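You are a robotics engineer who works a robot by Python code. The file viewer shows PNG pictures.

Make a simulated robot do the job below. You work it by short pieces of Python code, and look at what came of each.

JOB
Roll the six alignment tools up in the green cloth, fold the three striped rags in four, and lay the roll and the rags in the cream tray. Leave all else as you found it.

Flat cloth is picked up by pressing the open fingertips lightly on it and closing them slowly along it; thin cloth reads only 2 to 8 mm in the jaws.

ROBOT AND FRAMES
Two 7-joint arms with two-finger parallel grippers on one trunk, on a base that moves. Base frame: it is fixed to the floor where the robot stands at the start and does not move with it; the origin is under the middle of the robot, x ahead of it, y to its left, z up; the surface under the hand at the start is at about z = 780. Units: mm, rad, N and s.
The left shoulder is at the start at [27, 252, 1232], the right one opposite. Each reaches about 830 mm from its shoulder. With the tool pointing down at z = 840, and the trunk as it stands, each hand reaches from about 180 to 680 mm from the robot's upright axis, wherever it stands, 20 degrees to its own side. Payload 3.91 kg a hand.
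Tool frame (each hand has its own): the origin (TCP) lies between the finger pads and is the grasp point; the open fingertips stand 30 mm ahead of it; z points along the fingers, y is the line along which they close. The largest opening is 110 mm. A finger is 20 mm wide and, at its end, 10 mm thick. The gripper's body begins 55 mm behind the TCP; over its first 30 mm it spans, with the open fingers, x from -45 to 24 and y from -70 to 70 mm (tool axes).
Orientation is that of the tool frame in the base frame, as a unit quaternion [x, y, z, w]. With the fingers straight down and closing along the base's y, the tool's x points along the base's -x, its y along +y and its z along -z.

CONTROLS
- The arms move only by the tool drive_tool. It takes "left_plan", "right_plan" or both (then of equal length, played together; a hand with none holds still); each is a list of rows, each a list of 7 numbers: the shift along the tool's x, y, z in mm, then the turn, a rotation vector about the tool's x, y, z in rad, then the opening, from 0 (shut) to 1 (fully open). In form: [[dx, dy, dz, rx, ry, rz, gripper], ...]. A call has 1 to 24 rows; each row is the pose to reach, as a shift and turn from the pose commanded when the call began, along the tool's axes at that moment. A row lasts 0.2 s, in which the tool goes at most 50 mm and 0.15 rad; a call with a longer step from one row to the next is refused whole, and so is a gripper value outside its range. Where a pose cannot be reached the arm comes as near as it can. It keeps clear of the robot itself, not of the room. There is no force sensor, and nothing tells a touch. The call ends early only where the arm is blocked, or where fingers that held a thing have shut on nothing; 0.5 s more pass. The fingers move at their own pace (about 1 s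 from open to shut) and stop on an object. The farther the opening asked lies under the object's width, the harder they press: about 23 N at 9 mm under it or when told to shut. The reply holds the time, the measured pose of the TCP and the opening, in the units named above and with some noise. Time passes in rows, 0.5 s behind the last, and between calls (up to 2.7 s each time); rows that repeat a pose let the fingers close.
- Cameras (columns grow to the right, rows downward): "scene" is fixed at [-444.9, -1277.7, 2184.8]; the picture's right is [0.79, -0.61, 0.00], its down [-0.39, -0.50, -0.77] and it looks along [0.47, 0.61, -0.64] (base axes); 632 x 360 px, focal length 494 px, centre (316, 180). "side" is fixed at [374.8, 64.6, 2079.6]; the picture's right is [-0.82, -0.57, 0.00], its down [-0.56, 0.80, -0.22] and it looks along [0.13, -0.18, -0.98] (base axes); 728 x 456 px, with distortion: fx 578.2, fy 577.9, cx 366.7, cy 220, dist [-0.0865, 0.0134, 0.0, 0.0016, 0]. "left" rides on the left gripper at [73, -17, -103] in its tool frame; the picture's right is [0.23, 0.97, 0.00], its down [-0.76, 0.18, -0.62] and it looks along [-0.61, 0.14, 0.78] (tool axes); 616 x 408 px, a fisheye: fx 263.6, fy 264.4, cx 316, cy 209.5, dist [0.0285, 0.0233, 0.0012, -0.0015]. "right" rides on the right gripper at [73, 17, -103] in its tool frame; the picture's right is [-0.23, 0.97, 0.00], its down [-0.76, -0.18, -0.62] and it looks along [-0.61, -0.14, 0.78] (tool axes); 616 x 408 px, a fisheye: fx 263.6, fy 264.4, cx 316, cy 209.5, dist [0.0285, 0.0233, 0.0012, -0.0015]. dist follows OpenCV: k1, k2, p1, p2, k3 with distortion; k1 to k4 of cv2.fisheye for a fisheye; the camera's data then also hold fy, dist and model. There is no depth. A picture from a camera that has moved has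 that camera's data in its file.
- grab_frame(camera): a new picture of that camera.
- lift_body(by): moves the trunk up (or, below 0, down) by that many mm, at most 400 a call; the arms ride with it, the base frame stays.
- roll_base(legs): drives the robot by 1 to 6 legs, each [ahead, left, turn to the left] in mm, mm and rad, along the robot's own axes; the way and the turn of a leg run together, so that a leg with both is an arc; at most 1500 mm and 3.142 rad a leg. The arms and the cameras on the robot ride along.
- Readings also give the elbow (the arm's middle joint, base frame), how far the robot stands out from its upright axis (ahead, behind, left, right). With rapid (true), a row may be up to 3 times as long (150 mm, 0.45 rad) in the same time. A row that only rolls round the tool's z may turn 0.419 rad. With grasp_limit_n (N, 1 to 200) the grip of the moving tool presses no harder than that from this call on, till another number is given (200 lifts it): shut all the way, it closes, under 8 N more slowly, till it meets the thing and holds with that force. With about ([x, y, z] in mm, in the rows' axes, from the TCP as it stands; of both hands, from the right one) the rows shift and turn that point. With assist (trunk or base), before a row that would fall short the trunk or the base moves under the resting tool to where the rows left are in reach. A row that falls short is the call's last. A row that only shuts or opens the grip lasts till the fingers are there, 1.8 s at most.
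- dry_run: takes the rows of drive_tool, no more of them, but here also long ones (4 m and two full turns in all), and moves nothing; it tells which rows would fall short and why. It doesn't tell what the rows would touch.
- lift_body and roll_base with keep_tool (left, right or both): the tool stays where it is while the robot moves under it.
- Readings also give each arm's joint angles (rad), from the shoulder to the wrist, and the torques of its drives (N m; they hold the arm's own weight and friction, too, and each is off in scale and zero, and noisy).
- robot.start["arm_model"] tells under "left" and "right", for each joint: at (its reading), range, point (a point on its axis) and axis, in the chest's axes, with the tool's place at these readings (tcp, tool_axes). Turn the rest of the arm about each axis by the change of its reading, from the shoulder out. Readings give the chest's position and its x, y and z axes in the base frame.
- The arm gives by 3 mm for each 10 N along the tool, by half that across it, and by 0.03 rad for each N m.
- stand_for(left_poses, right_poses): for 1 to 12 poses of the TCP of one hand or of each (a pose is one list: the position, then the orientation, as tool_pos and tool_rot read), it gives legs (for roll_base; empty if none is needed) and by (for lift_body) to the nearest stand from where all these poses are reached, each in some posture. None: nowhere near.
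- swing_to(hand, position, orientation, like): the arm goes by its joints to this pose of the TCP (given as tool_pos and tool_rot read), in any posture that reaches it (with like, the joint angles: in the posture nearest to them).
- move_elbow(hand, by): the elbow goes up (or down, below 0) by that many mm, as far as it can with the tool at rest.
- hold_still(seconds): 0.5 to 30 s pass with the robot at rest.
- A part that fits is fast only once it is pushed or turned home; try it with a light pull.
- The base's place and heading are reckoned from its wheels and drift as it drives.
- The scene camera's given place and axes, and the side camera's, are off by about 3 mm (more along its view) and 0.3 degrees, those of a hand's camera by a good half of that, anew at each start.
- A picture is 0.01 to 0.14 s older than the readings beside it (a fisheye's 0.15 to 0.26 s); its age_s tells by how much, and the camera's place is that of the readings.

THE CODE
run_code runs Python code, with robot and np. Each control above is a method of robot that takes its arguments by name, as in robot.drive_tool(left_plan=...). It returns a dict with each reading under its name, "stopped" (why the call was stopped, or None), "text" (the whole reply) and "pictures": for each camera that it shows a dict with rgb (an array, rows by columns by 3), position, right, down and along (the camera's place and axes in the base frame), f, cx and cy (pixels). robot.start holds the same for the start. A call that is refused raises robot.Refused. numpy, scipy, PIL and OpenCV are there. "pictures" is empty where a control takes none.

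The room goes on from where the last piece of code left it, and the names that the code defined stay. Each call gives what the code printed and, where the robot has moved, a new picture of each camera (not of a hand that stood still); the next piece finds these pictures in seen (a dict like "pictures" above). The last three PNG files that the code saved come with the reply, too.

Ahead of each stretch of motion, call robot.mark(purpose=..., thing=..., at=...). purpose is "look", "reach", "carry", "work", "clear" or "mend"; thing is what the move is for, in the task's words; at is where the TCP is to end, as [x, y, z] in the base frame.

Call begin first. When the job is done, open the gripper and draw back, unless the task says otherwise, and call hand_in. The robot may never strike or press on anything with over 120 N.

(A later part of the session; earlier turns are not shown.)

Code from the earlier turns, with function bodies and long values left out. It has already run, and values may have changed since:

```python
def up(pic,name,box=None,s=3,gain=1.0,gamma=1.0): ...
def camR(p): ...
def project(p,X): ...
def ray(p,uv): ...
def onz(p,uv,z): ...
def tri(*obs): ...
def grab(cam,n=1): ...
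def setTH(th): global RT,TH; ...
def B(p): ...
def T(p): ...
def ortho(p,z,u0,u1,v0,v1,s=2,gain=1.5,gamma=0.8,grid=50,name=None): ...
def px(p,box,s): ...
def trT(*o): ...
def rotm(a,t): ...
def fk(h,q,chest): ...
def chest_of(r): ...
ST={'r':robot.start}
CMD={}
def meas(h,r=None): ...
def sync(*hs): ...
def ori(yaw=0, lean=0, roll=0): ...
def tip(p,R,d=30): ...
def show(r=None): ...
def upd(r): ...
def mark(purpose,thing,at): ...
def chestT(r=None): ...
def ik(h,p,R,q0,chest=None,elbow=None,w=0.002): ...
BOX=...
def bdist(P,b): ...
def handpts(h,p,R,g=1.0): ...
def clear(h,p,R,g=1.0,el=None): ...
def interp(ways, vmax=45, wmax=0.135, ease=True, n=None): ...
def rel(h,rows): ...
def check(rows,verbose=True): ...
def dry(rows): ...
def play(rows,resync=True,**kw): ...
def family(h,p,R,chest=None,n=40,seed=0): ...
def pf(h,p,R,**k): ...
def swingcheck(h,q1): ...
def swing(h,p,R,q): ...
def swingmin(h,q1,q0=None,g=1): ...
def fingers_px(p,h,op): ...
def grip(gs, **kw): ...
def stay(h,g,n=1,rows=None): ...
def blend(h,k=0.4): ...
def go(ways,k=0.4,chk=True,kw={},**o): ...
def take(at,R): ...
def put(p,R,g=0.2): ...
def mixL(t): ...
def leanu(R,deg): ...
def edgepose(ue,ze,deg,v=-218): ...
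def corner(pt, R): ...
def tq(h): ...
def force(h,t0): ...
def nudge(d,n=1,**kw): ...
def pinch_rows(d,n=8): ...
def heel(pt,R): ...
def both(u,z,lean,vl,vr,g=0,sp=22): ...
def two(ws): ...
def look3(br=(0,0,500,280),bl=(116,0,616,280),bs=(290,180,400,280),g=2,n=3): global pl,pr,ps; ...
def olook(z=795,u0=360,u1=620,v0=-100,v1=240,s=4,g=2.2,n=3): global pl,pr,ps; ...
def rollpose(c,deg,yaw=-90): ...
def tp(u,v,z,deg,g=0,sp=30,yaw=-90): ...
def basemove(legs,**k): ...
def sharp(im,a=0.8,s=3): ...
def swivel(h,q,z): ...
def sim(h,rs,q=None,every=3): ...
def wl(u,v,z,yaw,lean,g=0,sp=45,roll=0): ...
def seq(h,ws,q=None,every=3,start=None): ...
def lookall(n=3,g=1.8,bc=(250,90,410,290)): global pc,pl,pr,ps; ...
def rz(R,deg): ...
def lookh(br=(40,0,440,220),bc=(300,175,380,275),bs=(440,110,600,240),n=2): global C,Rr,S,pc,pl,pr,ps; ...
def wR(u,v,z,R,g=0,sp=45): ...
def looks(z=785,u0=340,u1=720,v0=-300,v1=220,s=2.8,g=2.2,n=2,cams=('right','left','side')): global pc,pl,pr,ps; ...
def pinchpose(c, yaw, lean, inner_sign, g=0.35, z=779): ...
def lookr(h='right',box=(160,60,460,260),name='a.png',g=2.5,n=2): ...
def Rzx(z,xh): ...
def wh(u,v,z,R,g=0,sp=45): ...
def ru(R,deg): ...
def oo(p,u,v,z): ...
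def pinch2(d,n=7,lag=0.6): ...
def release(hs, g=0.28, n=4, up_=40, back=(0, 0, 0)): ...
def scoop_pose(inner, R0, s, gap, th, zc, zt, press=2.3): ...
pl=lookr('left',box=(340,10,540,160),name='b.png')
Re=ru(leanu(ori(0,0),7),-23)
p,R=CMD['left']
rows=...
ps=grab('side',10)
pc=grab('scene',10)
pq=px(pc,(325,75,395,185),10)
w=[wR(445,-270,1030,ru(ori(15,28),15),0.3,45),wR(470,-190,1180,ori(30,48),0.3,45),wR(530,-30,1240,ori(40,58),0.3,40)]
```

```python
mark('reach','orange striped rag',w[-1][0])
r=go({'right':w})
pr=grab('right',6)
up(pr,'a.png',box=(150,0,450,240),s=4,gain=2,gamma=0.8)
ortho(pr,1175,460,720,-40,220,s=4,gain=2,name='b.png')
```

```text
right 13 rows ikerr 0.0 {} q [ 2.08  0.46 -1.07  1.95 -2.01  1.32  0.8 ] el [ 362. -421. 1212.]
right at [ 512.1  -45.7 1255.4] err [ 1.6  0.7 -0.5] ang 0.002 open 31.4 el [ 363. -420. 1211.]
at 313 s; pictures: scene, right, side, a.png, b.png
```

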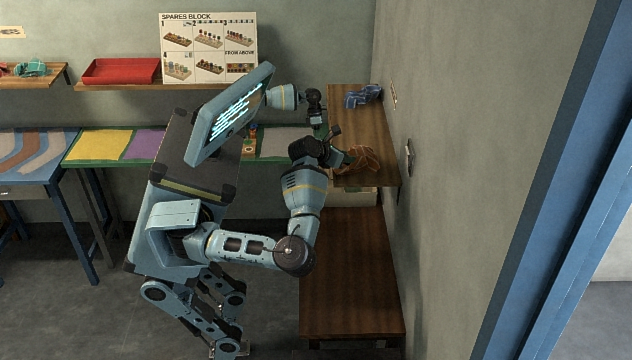

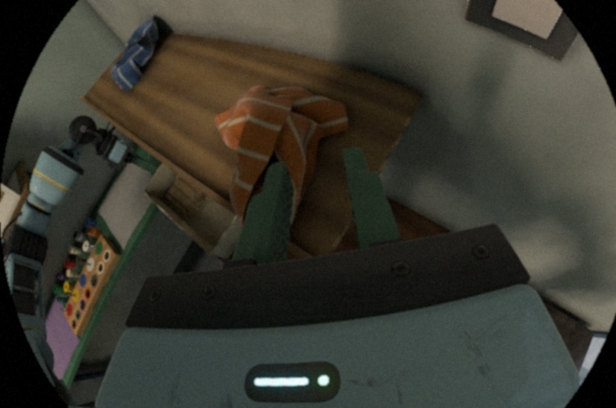

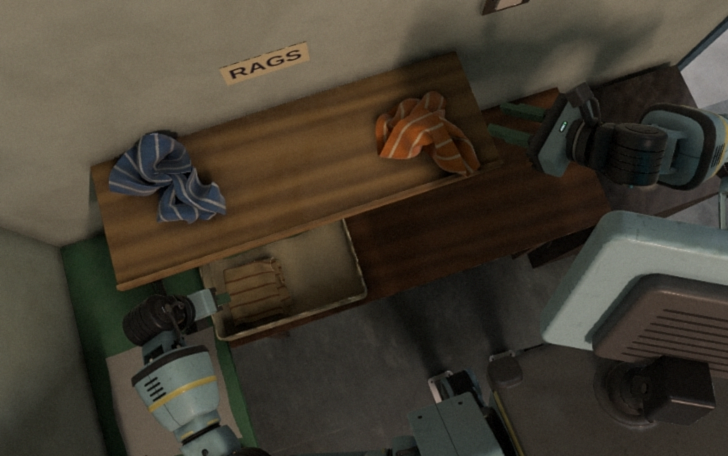

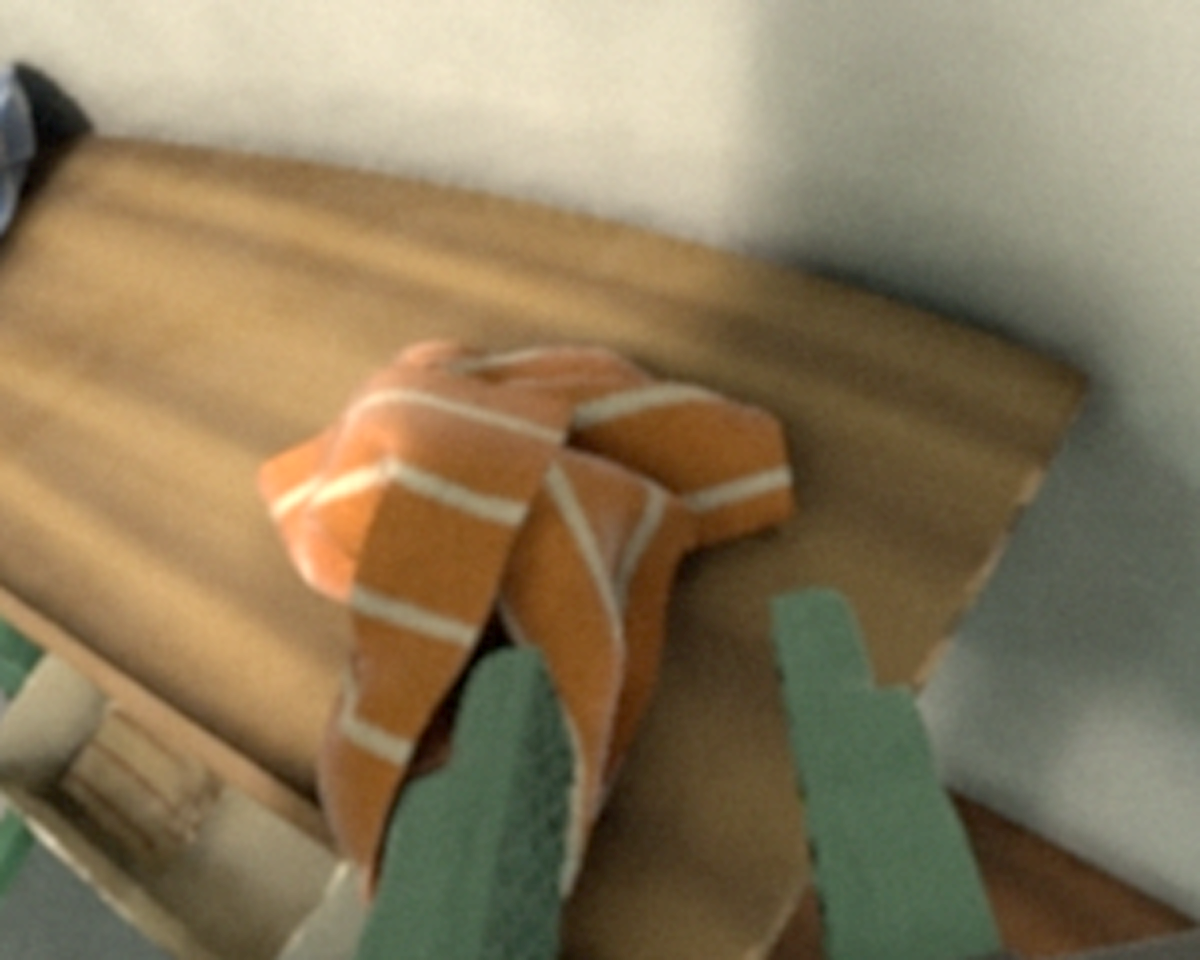

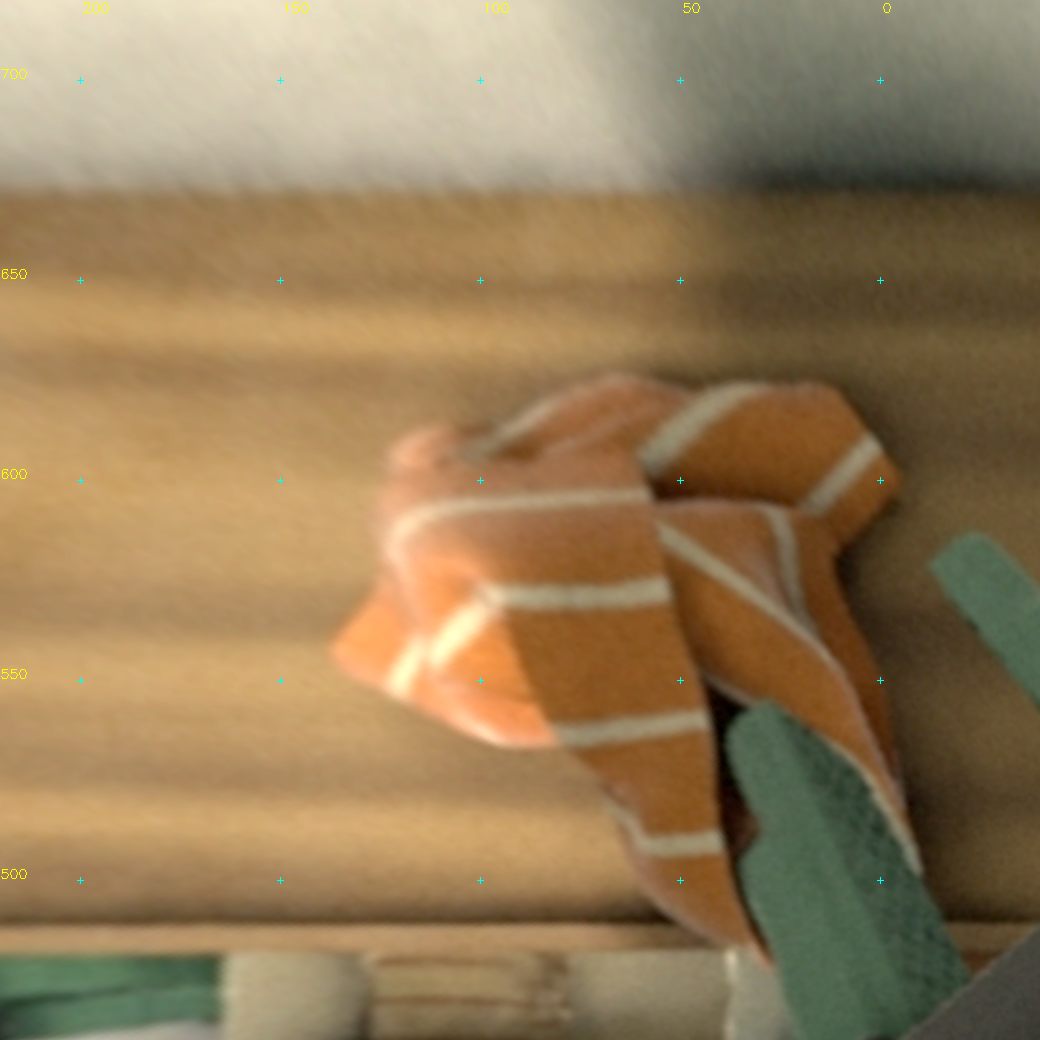

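```python
pp=px(pr,(150,0,450,240),4)
print('B',trT(oo(ps,623,12,1150),pq(497,987),pp(797,515)))
print('s9 end',trT(oo(ps,632,15,1150),pq(518,965),pp(790,477)))
print('kink',trT(oo(ps,647,28,1150),pq(553,925),pp(778,418)))
print('A',trT(oo(ps,620,50,1150),pp(575,403)))
print('s1end',trT(oo(ps,608,42,1150),pp(566,438)))
print('s2end',trT(oo(ps,583,32,1150),pp(524,515)))
print('ridge',trT(oo(ps,608,21,1150),pq(425,885),pp(665,490)))
print('side',trT(pq(432,942),pp(695,548)))
pc2=grab('scene',8); ps2=grab('side',8)
up(pr,'a.png',box=(280,75,370,165),s=12,gain=2.3,gamma=0.8)
ortho(ps2,1142,560,680,-30,90,s=8,gain=2.3,name='b.png',grid=20)
ortho(pr,1142,560,680,-30,90,s=8,gain=2.3,name='c.png',grid=20)
```

```text
B (array([ 623.9,    9.6, 1140.3]), [[0.4, 1.5], [0.1, 0.2], [0.6, -2.3]])
s9 end (array([ 630.7,   14.6, 1145.9]), [[0.2, 1.5], [0.0, 0.1], [1.0, -2.3]])
kink (array([ 644.1,   27.7, 1150.7]), [[0.7, 1.2], [0.1, 0.6], [-0.9, -3.0]])
A (array([ 606.4,   57.9, 1180.2]), [[0.1, 1.1], [1.1, -1.6]])
s1end (array([ 593.9,   50.8, 1183.5]), [[0.1, 0.9], [0.9, -1.4]])
s2end (array([ 568.2,   42.5, 1189.3]), [[0.1, 0.7], [0.7, -1.2]])
ridge (array([ 598.3,   27.4, 1170.9]), [[-0.0, 1.1], [-0.1, 0.0], [1.5, -2.0]])
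side (array([ 600.6,   27.2, 1144.5]), [[-0.7, 0.5], [0.1, -2.7]])
at 313 s; pictures: a.png, b.png, c.png
```

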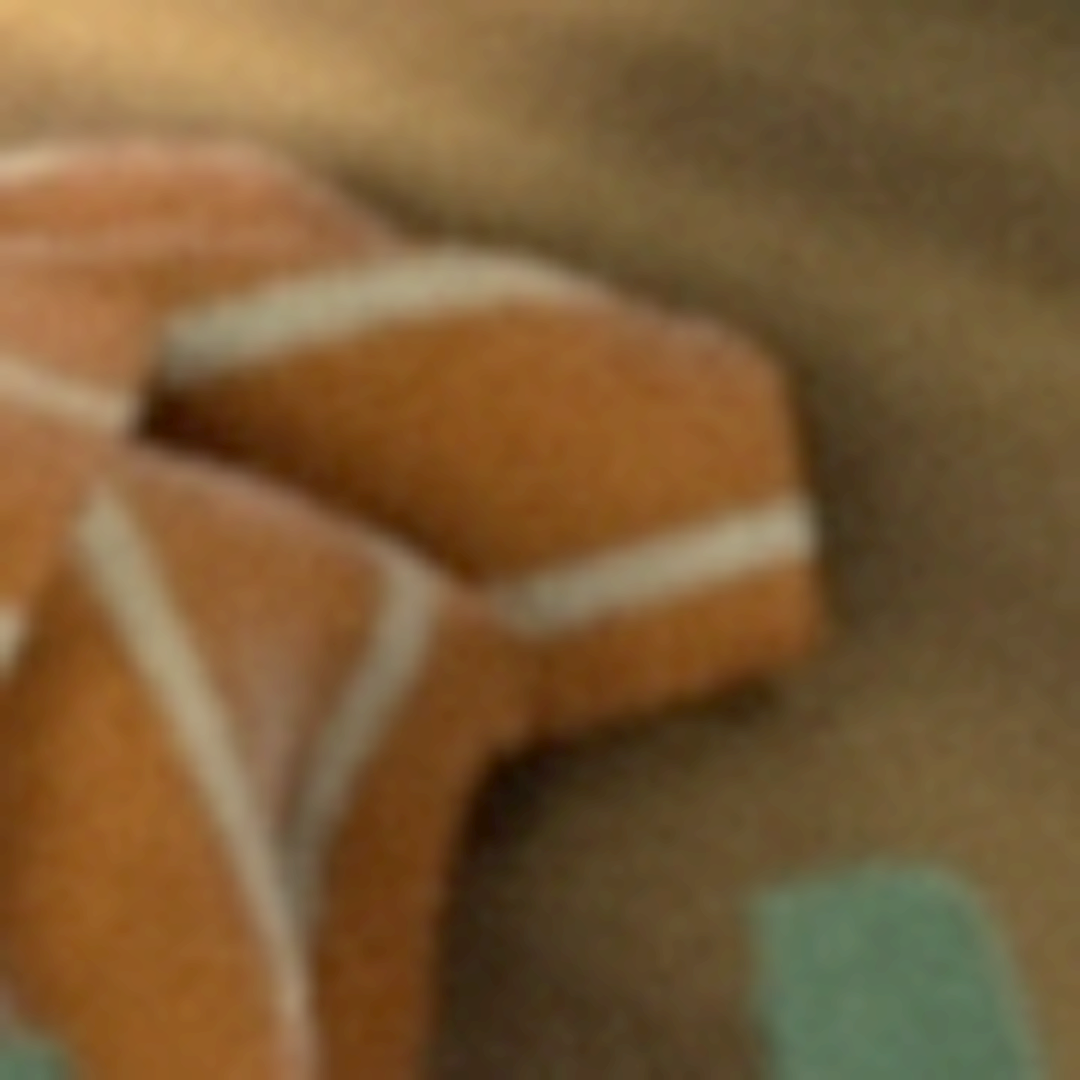

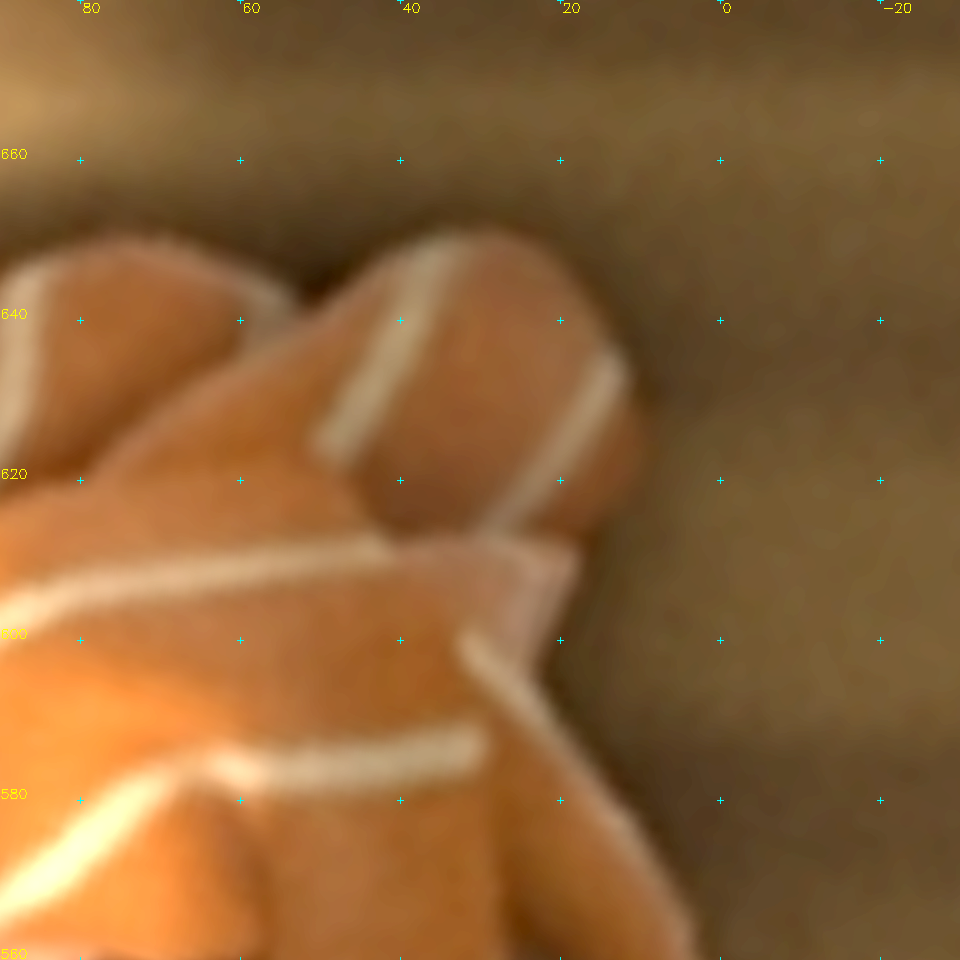

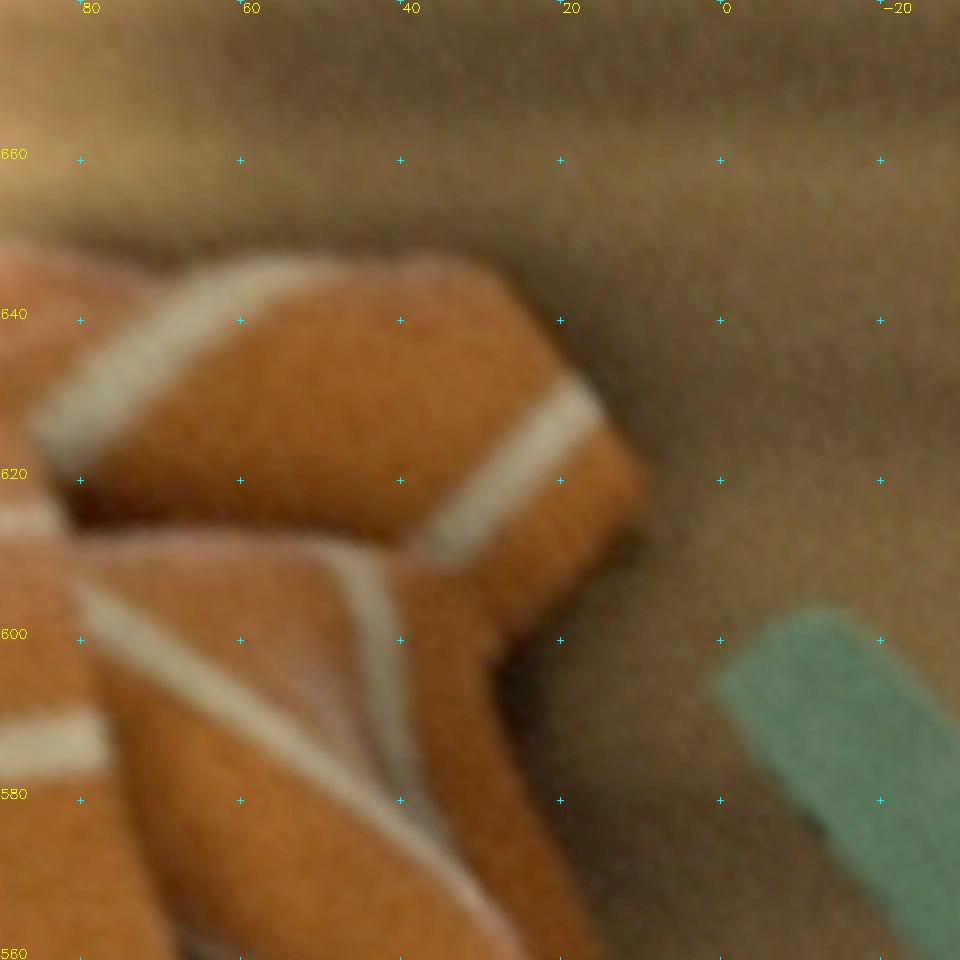

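```python
Rb=ori(85,48)
w=[wR(585,-25,1205,ori(65,52),0.42,35),wh(622,8,1162,ori(83,48),0.42,25),wh(624,19,1146,Rb,0.42,14)]
q,rs=seq('right',w)
mark('reach','orange striped rag',heel([624,25,1139.5],Rb))
rows=interp({'right':w}); res=check(rows)
r=play(rows,resync=False); blend('right',0.4)
pr=grab('right',4); ps=grab('side',4)
up(pr,'a.png',box=(200,40,440,260),s=5,gain=2.3,gamma=0.8)
ortho(pr,1142,560,680,-30,90,s=8,gain=2.3,name='b.png',grid=20)
```

```text
0 [ 521.  -46. 1252.] [ 2.06  0.46 -1.06  1.9  -1.95  1.28  0.68] [ 362. -423. 1205.] 0.0
   3 [ 574.  -46. 1224.] [ 1.96  0.4  -0.99  1.55 -1.61  1.23  0.  ] [ 372. -404. 1177.] 0.0
   6 [ 620.   -8. 1189.] [ 1.97  0.15 -0.97  1.03 -1.44  1.37 -0.59] [ 388. -323. 1180.] 0.0
   8 [ 623.    3. 1173.] [ 1.95  0.11 -0.98  0.98 -1.43  1.37 -0.65] [ 389. -312. 1174.] 0.0
  min {'shelf': 7, 'wall': 23, 'brk': 49}
right 9 rows ikerr 0.0 {'shelf': 7, 'wall': 23, 'brk': 49} q [ 1.95  0.11 -0.98  0.98 -1.43  1.37 -0.65] el [ 389. -312. 1174.]
right at [ 624.     2.3 1171.9] err [ 1.4 -0.5 -0.9] ang 0.008 open 46.3 el [ 389. -313. 1179.]
at 315 s; pictures: scene, right, side, a.png, b.png
```

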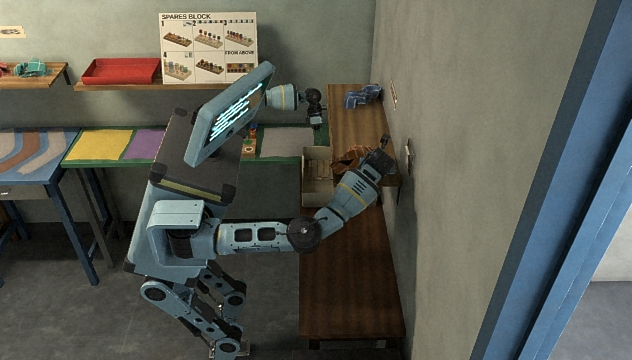

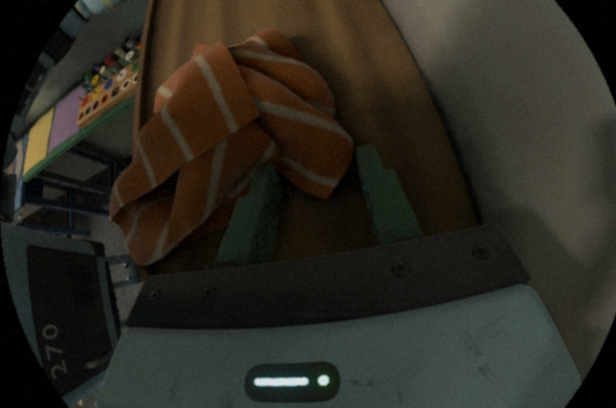

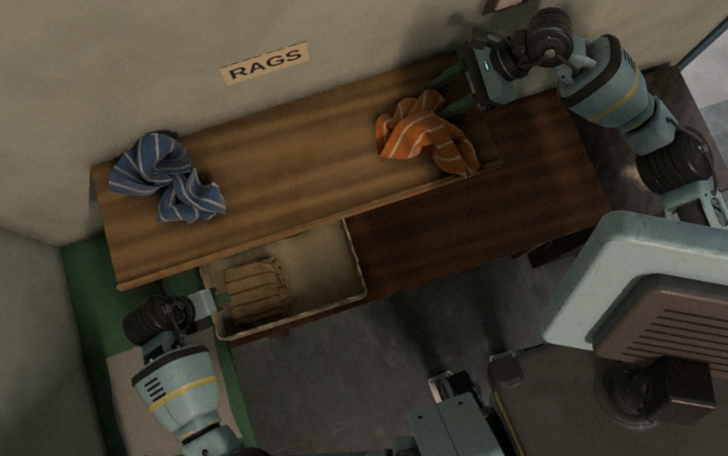

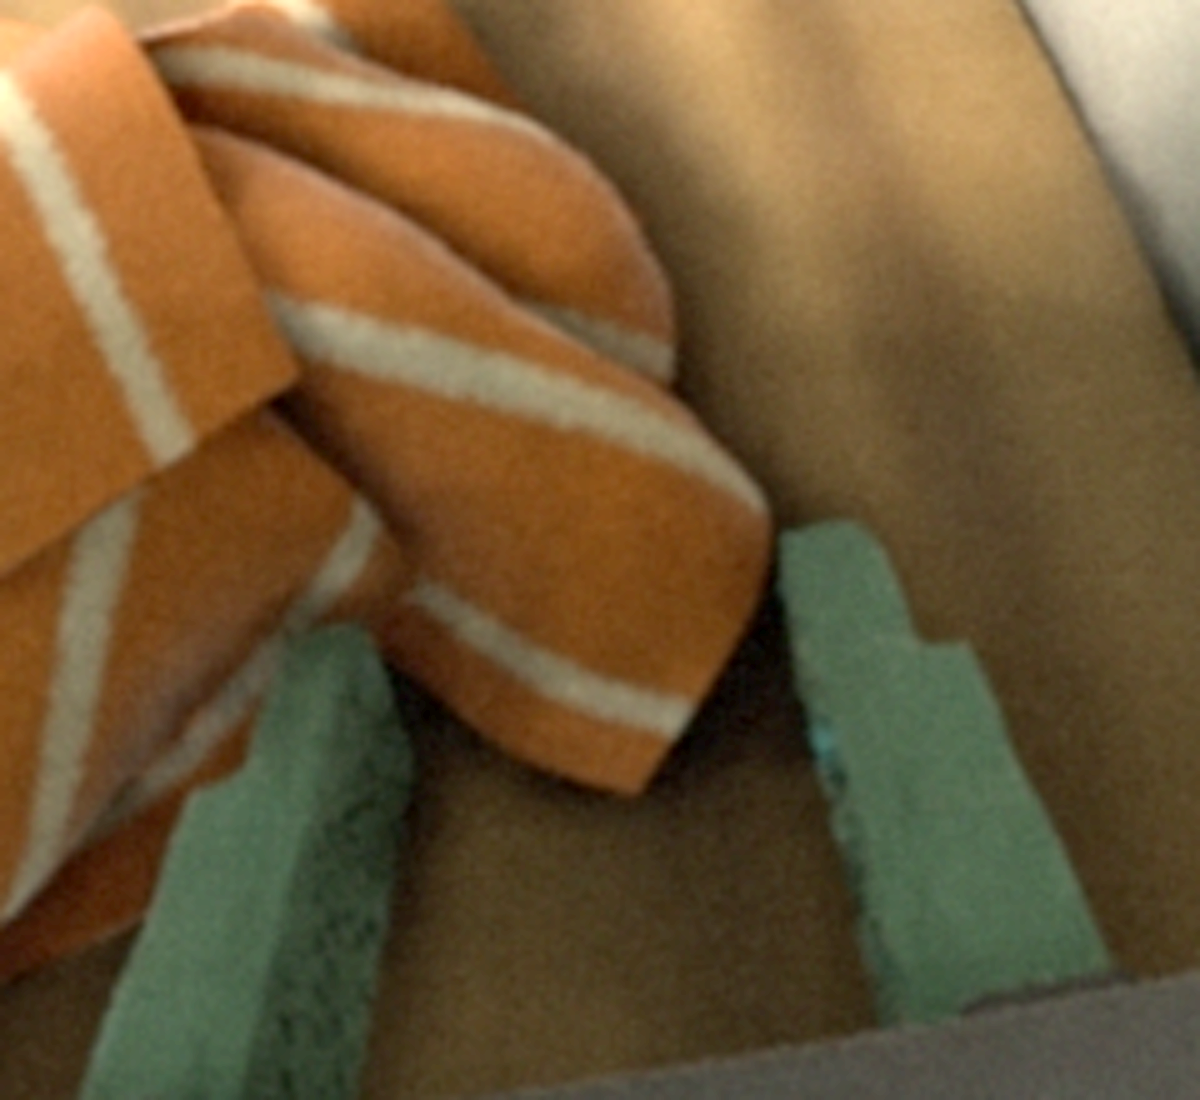

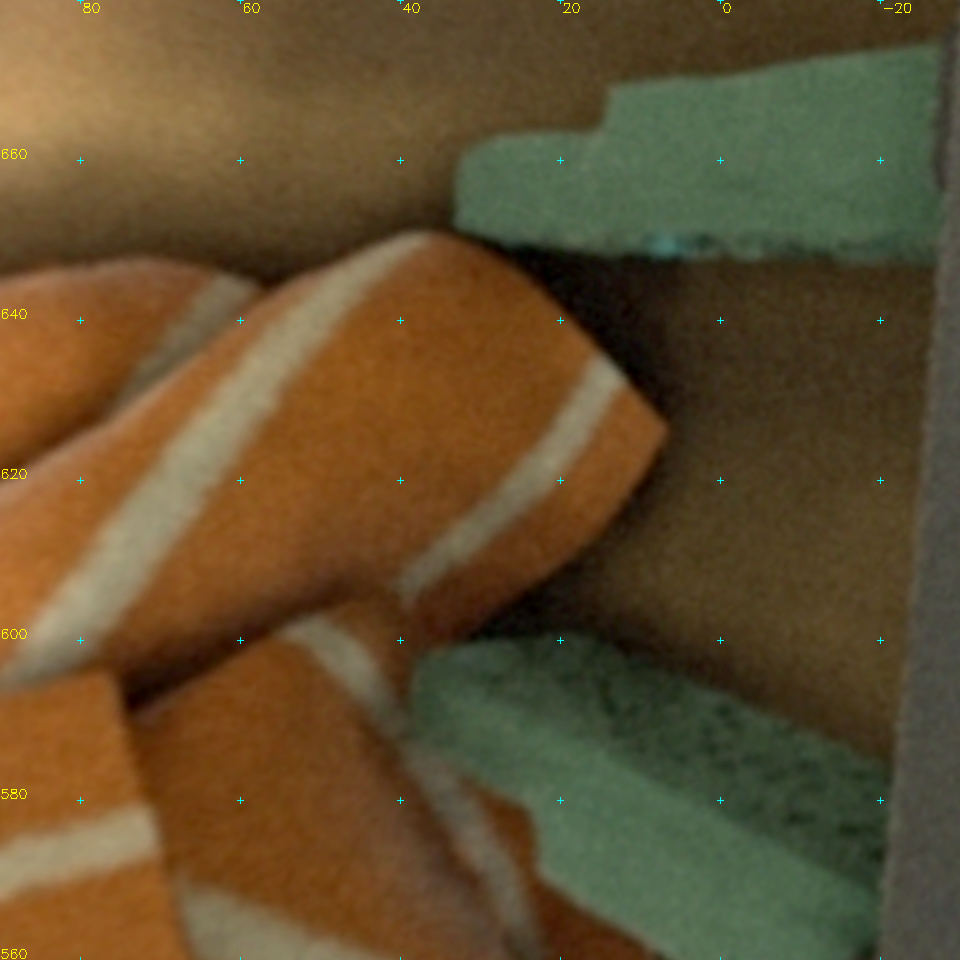

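```python
pB=heel([626.5,25,1140],Rb); p0=CMD['right'][0]
rows=[(p0+(pB-p0)*0.7,Rb,0.42),(pB,Rb,0.42)]+[(pB,Rb,0.42*(1-(i+1)/5)) for i in range(5)]+[(pB,Rb,0)]
r=play({'right':rows},resync=False)
pr=grab('right',4)
up(pr,'a.png',box=(200,40,440,260),s=5,gain=2.3,gamma=0.8)
```

```text
right at [ 624.4    6.  1171.5] err [-0.7 -2.8  4.7] ang 0.009 open 10.4 el [ 389. -309. 1178.]
at 318 s; pictures: scene, right, side, a.png
```

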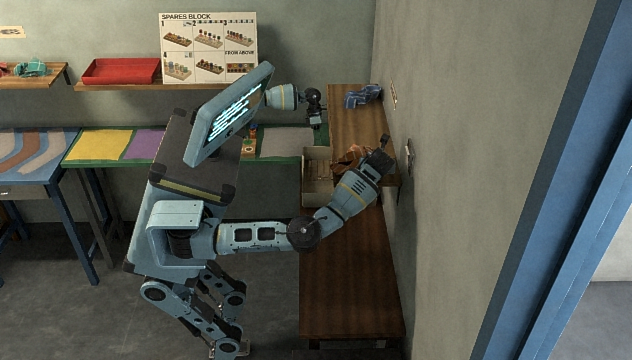

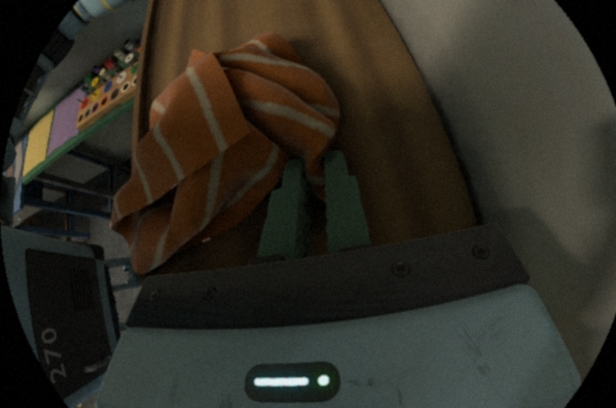

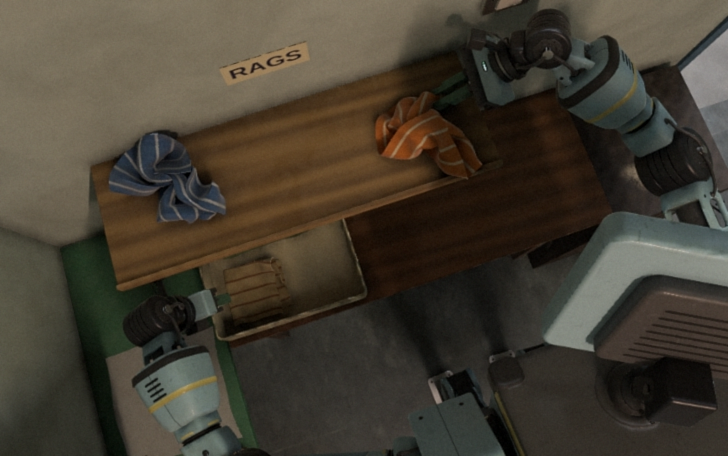

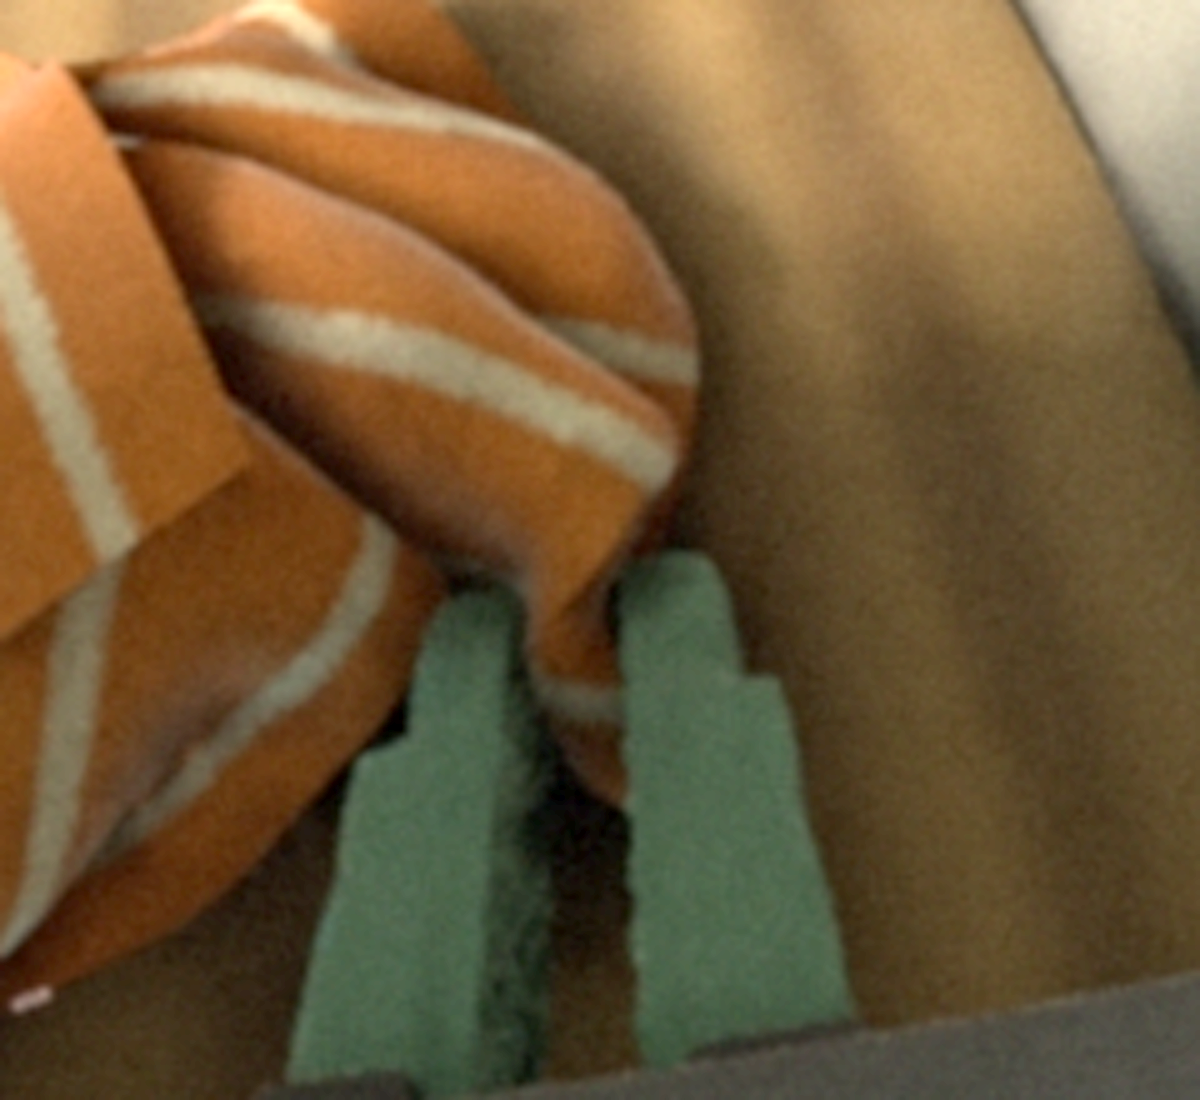

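```python
mark('carry','orange striped rag',(420,-40,1330))
rows=[(pB+[0,0,3],Rb,0),(pB+[0,0,4.5],Rb,0),(pB+[0,0,5.5],Rb,0),(pB+[0,0,9],Rb,0),(pB+[0,-3,20],Rb,0)]
r=play({'right':rows},resync=False)
pr=grab('right',4)
up(pr,'a.png',box=(200,40,440,260),s=5,gain=2.3,gamma=0.8)
```

```text
right at [ 625.5    5.8 1186.2] err [ 0.4  0.  -0.6] ang 0.005 open 10.4 el [ 388. -306. 1189.]
at 320 s; pictures: scene, right, side, a.png
```

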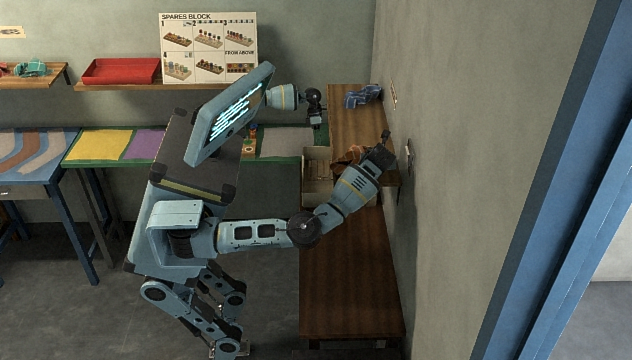

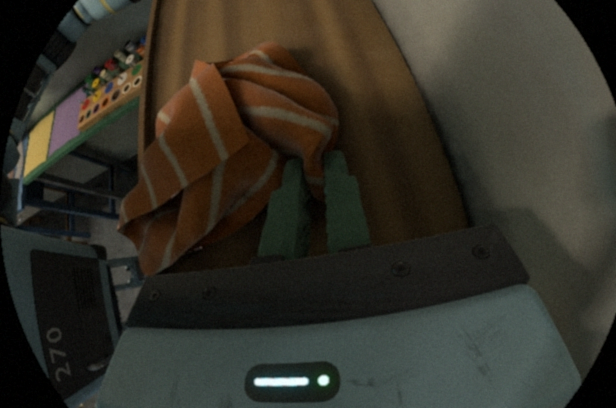

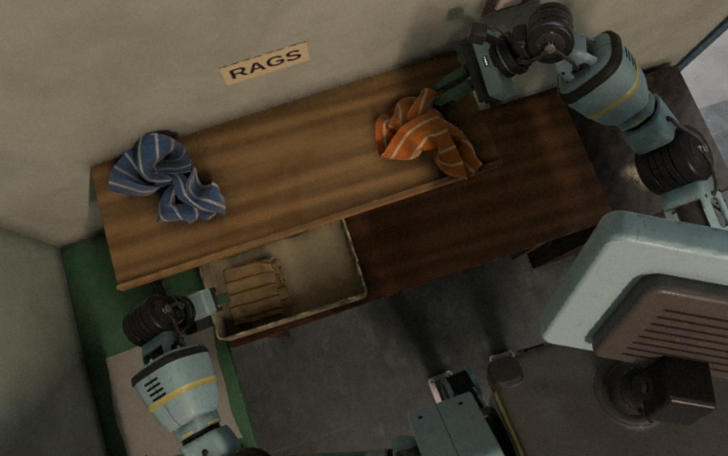

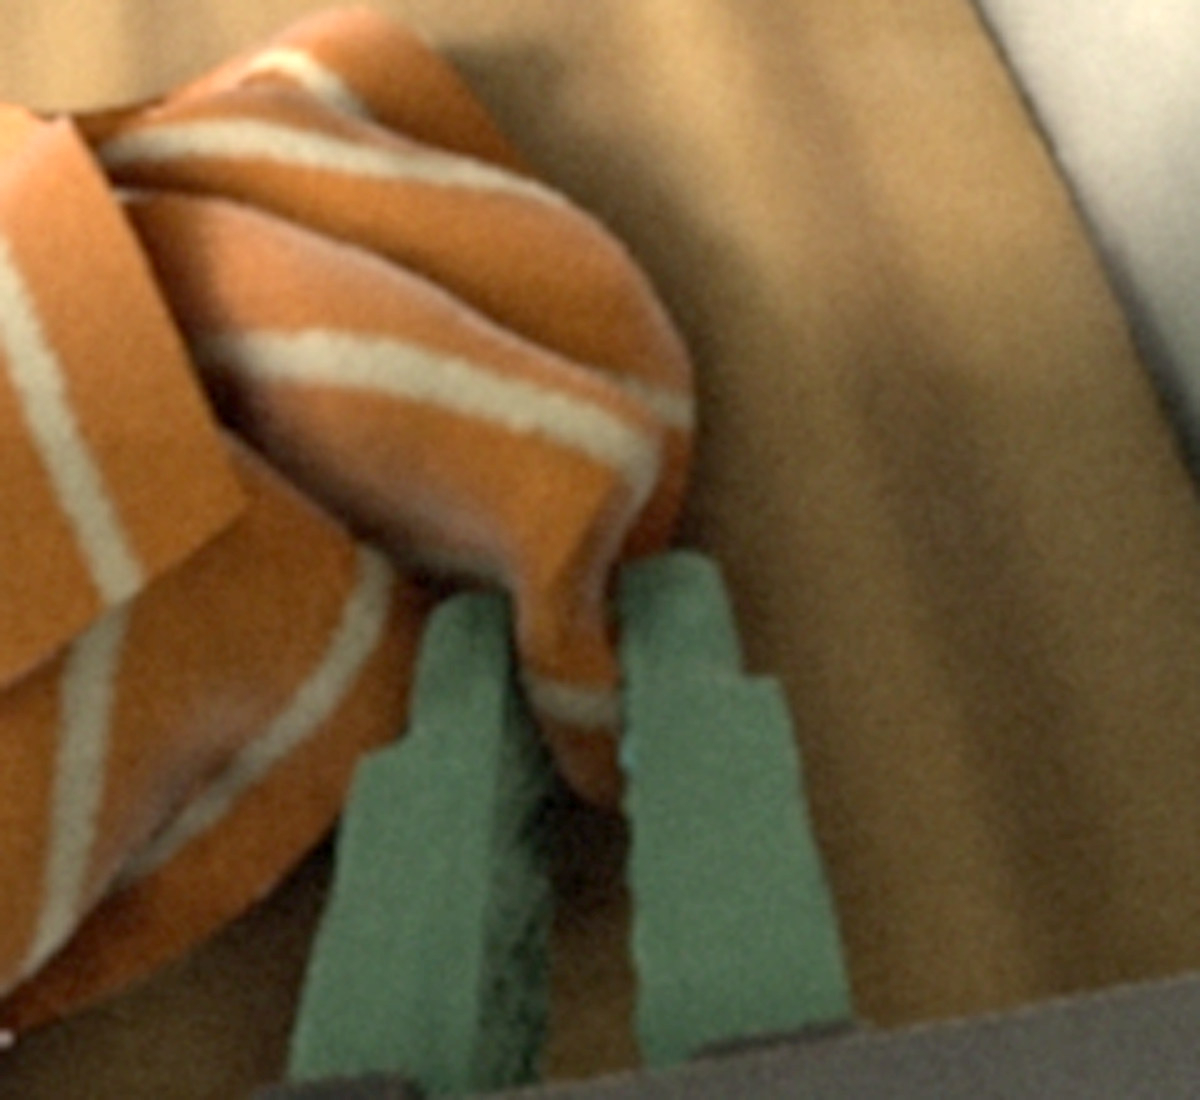

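```python
w=[wR(620,15,1215,ori(82,50),0,25),wR(590,-10,1300,ori(68,56),0,35),wR(555,-45,1375,ori(52,62),0,35)]
q,rs=seq('right',w)
w2=[wR(495,-140,1350,ori(35,58),0,35),wR(455,-165,1260,ori(20,52),0,40),wR(450,-160,1190,ori(10,48),0,35)]
q,rs=seq('right',w2,q=q,start=rs[-1])
wl_=[wR(420,440,915,ru(ori(-5,16),-30),0.3,40),wR(405,320,935,ru(ori(-10,20),-38),0.35,45),wR(400,200,950,ru(ori(-15,22),-48),0.4,45)]
q,rs=seq('left',wl_)
```

```text
0 [ 624.    3. 1196.] [ 2.01  0.1  -1.01  0.92 -1.38  1.37 -0.66] [ 388. -307. 1194.] 0.0
   3 [ 604.  -18. 1269.] [ 2.08  0.2  -0.97  1.11 -1.4   1.33 -0.4 ] [ 382. -342. 1218.] 0.0
   6 [ 562.  -47. 1352.] [ 2.19  0.36 -0.95  1.42 -1.55  1.25  0.09] [ 365. -392. 1249.] 0.0
   8 [ 539.  -66. 1389.] [ 2.26  0.42 -0.95  1.54 -1.64  1.26  0.33] [ 352. -411. 1271.] 0.0
  min {'shelf': 31, 'wall': 21}
   0 [ 528.  -84. 1388.] [ 2.27  0.47 -0.95  1.61 -1.65  1.29  0.38] [ 345. -426. 1271.] 0.0
   3 [ 472. -156. 1364.] [ 2.32  0.68 -0.96  1.93 -1.69  1.47  0.73] [ 308. -487. 1274.] 0.0
   6 [ 431. -172. 1259.] [ 2.28  0.73 -1.09  2.26 -1.8   1.66  1.2 ] [ 304. -500. 1260.] 0.0
   8 [ 428. -164. 1210.] [ 2.24  0.67 -1.18  2.33 -1.89  1.74  1.41] [ 320. -483. 1250.] 0.0
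  min {}
   0 [437. 523. 924.] [ 0.98  1.45 -0.67  1.38 -1.2   1.36 -0.18] [ 108.  534. 1132.] 0.0
   3 [404. 413. 947.] [ 0.93  1.74 -0.87  1.86 -0.83  0.86 -0.23] [  58.  538. 1205.] 0.0
   6 [391. 286. 961.] [ 0.93  1.7  -0.88  2.18 -0.86  0.57 -0.09] [  64.  539. 1195.] 0.0
   8 [389. 223. 966.] [ 0.92  1.59 -0.86  2.28 -1.    0.46  0.06] [  82.  539. 1163.] 0.0
  min {'shelf': 27, 'trayL': 38, 'lshelf': 10, 'lip': 27}
at 320 s; pictures: none, as the robot has not moved
```

```python
mark('carry','orange striped rag',w[-1][0])
r=go({'right':w,'left':wl_})
looks(785,350,700,200,600,2.5,cams=())
up(pr,'a.png',box=(130,20,490,340),s=3.3,gain=2,gamma=0.8)
up(pc,'b.png',box=(290,70,410,220),s=7,gain=1.7,gamma=0.8)
up(ps,'c.png',box=(370,50,560,220),s=6,gain=1.8,gamma=0.8)
```

```text
right 9 rows ikerr 0.0 {'shelf': 29, 'wall': 21} q [ 2.26  0.42 -0.95  1.54 -1.64  1.26  0.33] el [ 352. -411. 1271.]
left 9 rows ikerr 0.0 {'shelf': 27, 'trayL': 38, 'trayF': 53, 'lshelf': 10, 'lip': 27} q [ 0.92  1.59 -0.86  2.28 -1.    0.46  0.06] el [  82.  539. 1163.]
right at [ 539.1  -66.5 1388.5] err [ 0.4 -0.6 -0.6] ang 0.007 open 10.0 el [ 351. -413. 1272.]
left at [388.8 222.  967.2] err [-0.4 -0.6  0.7] ang 0.005 open 44.1 el [  82.  540. 1164.]
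at 324 s; pictures: scene, right, left, side, a.png, b.png, c.png
```

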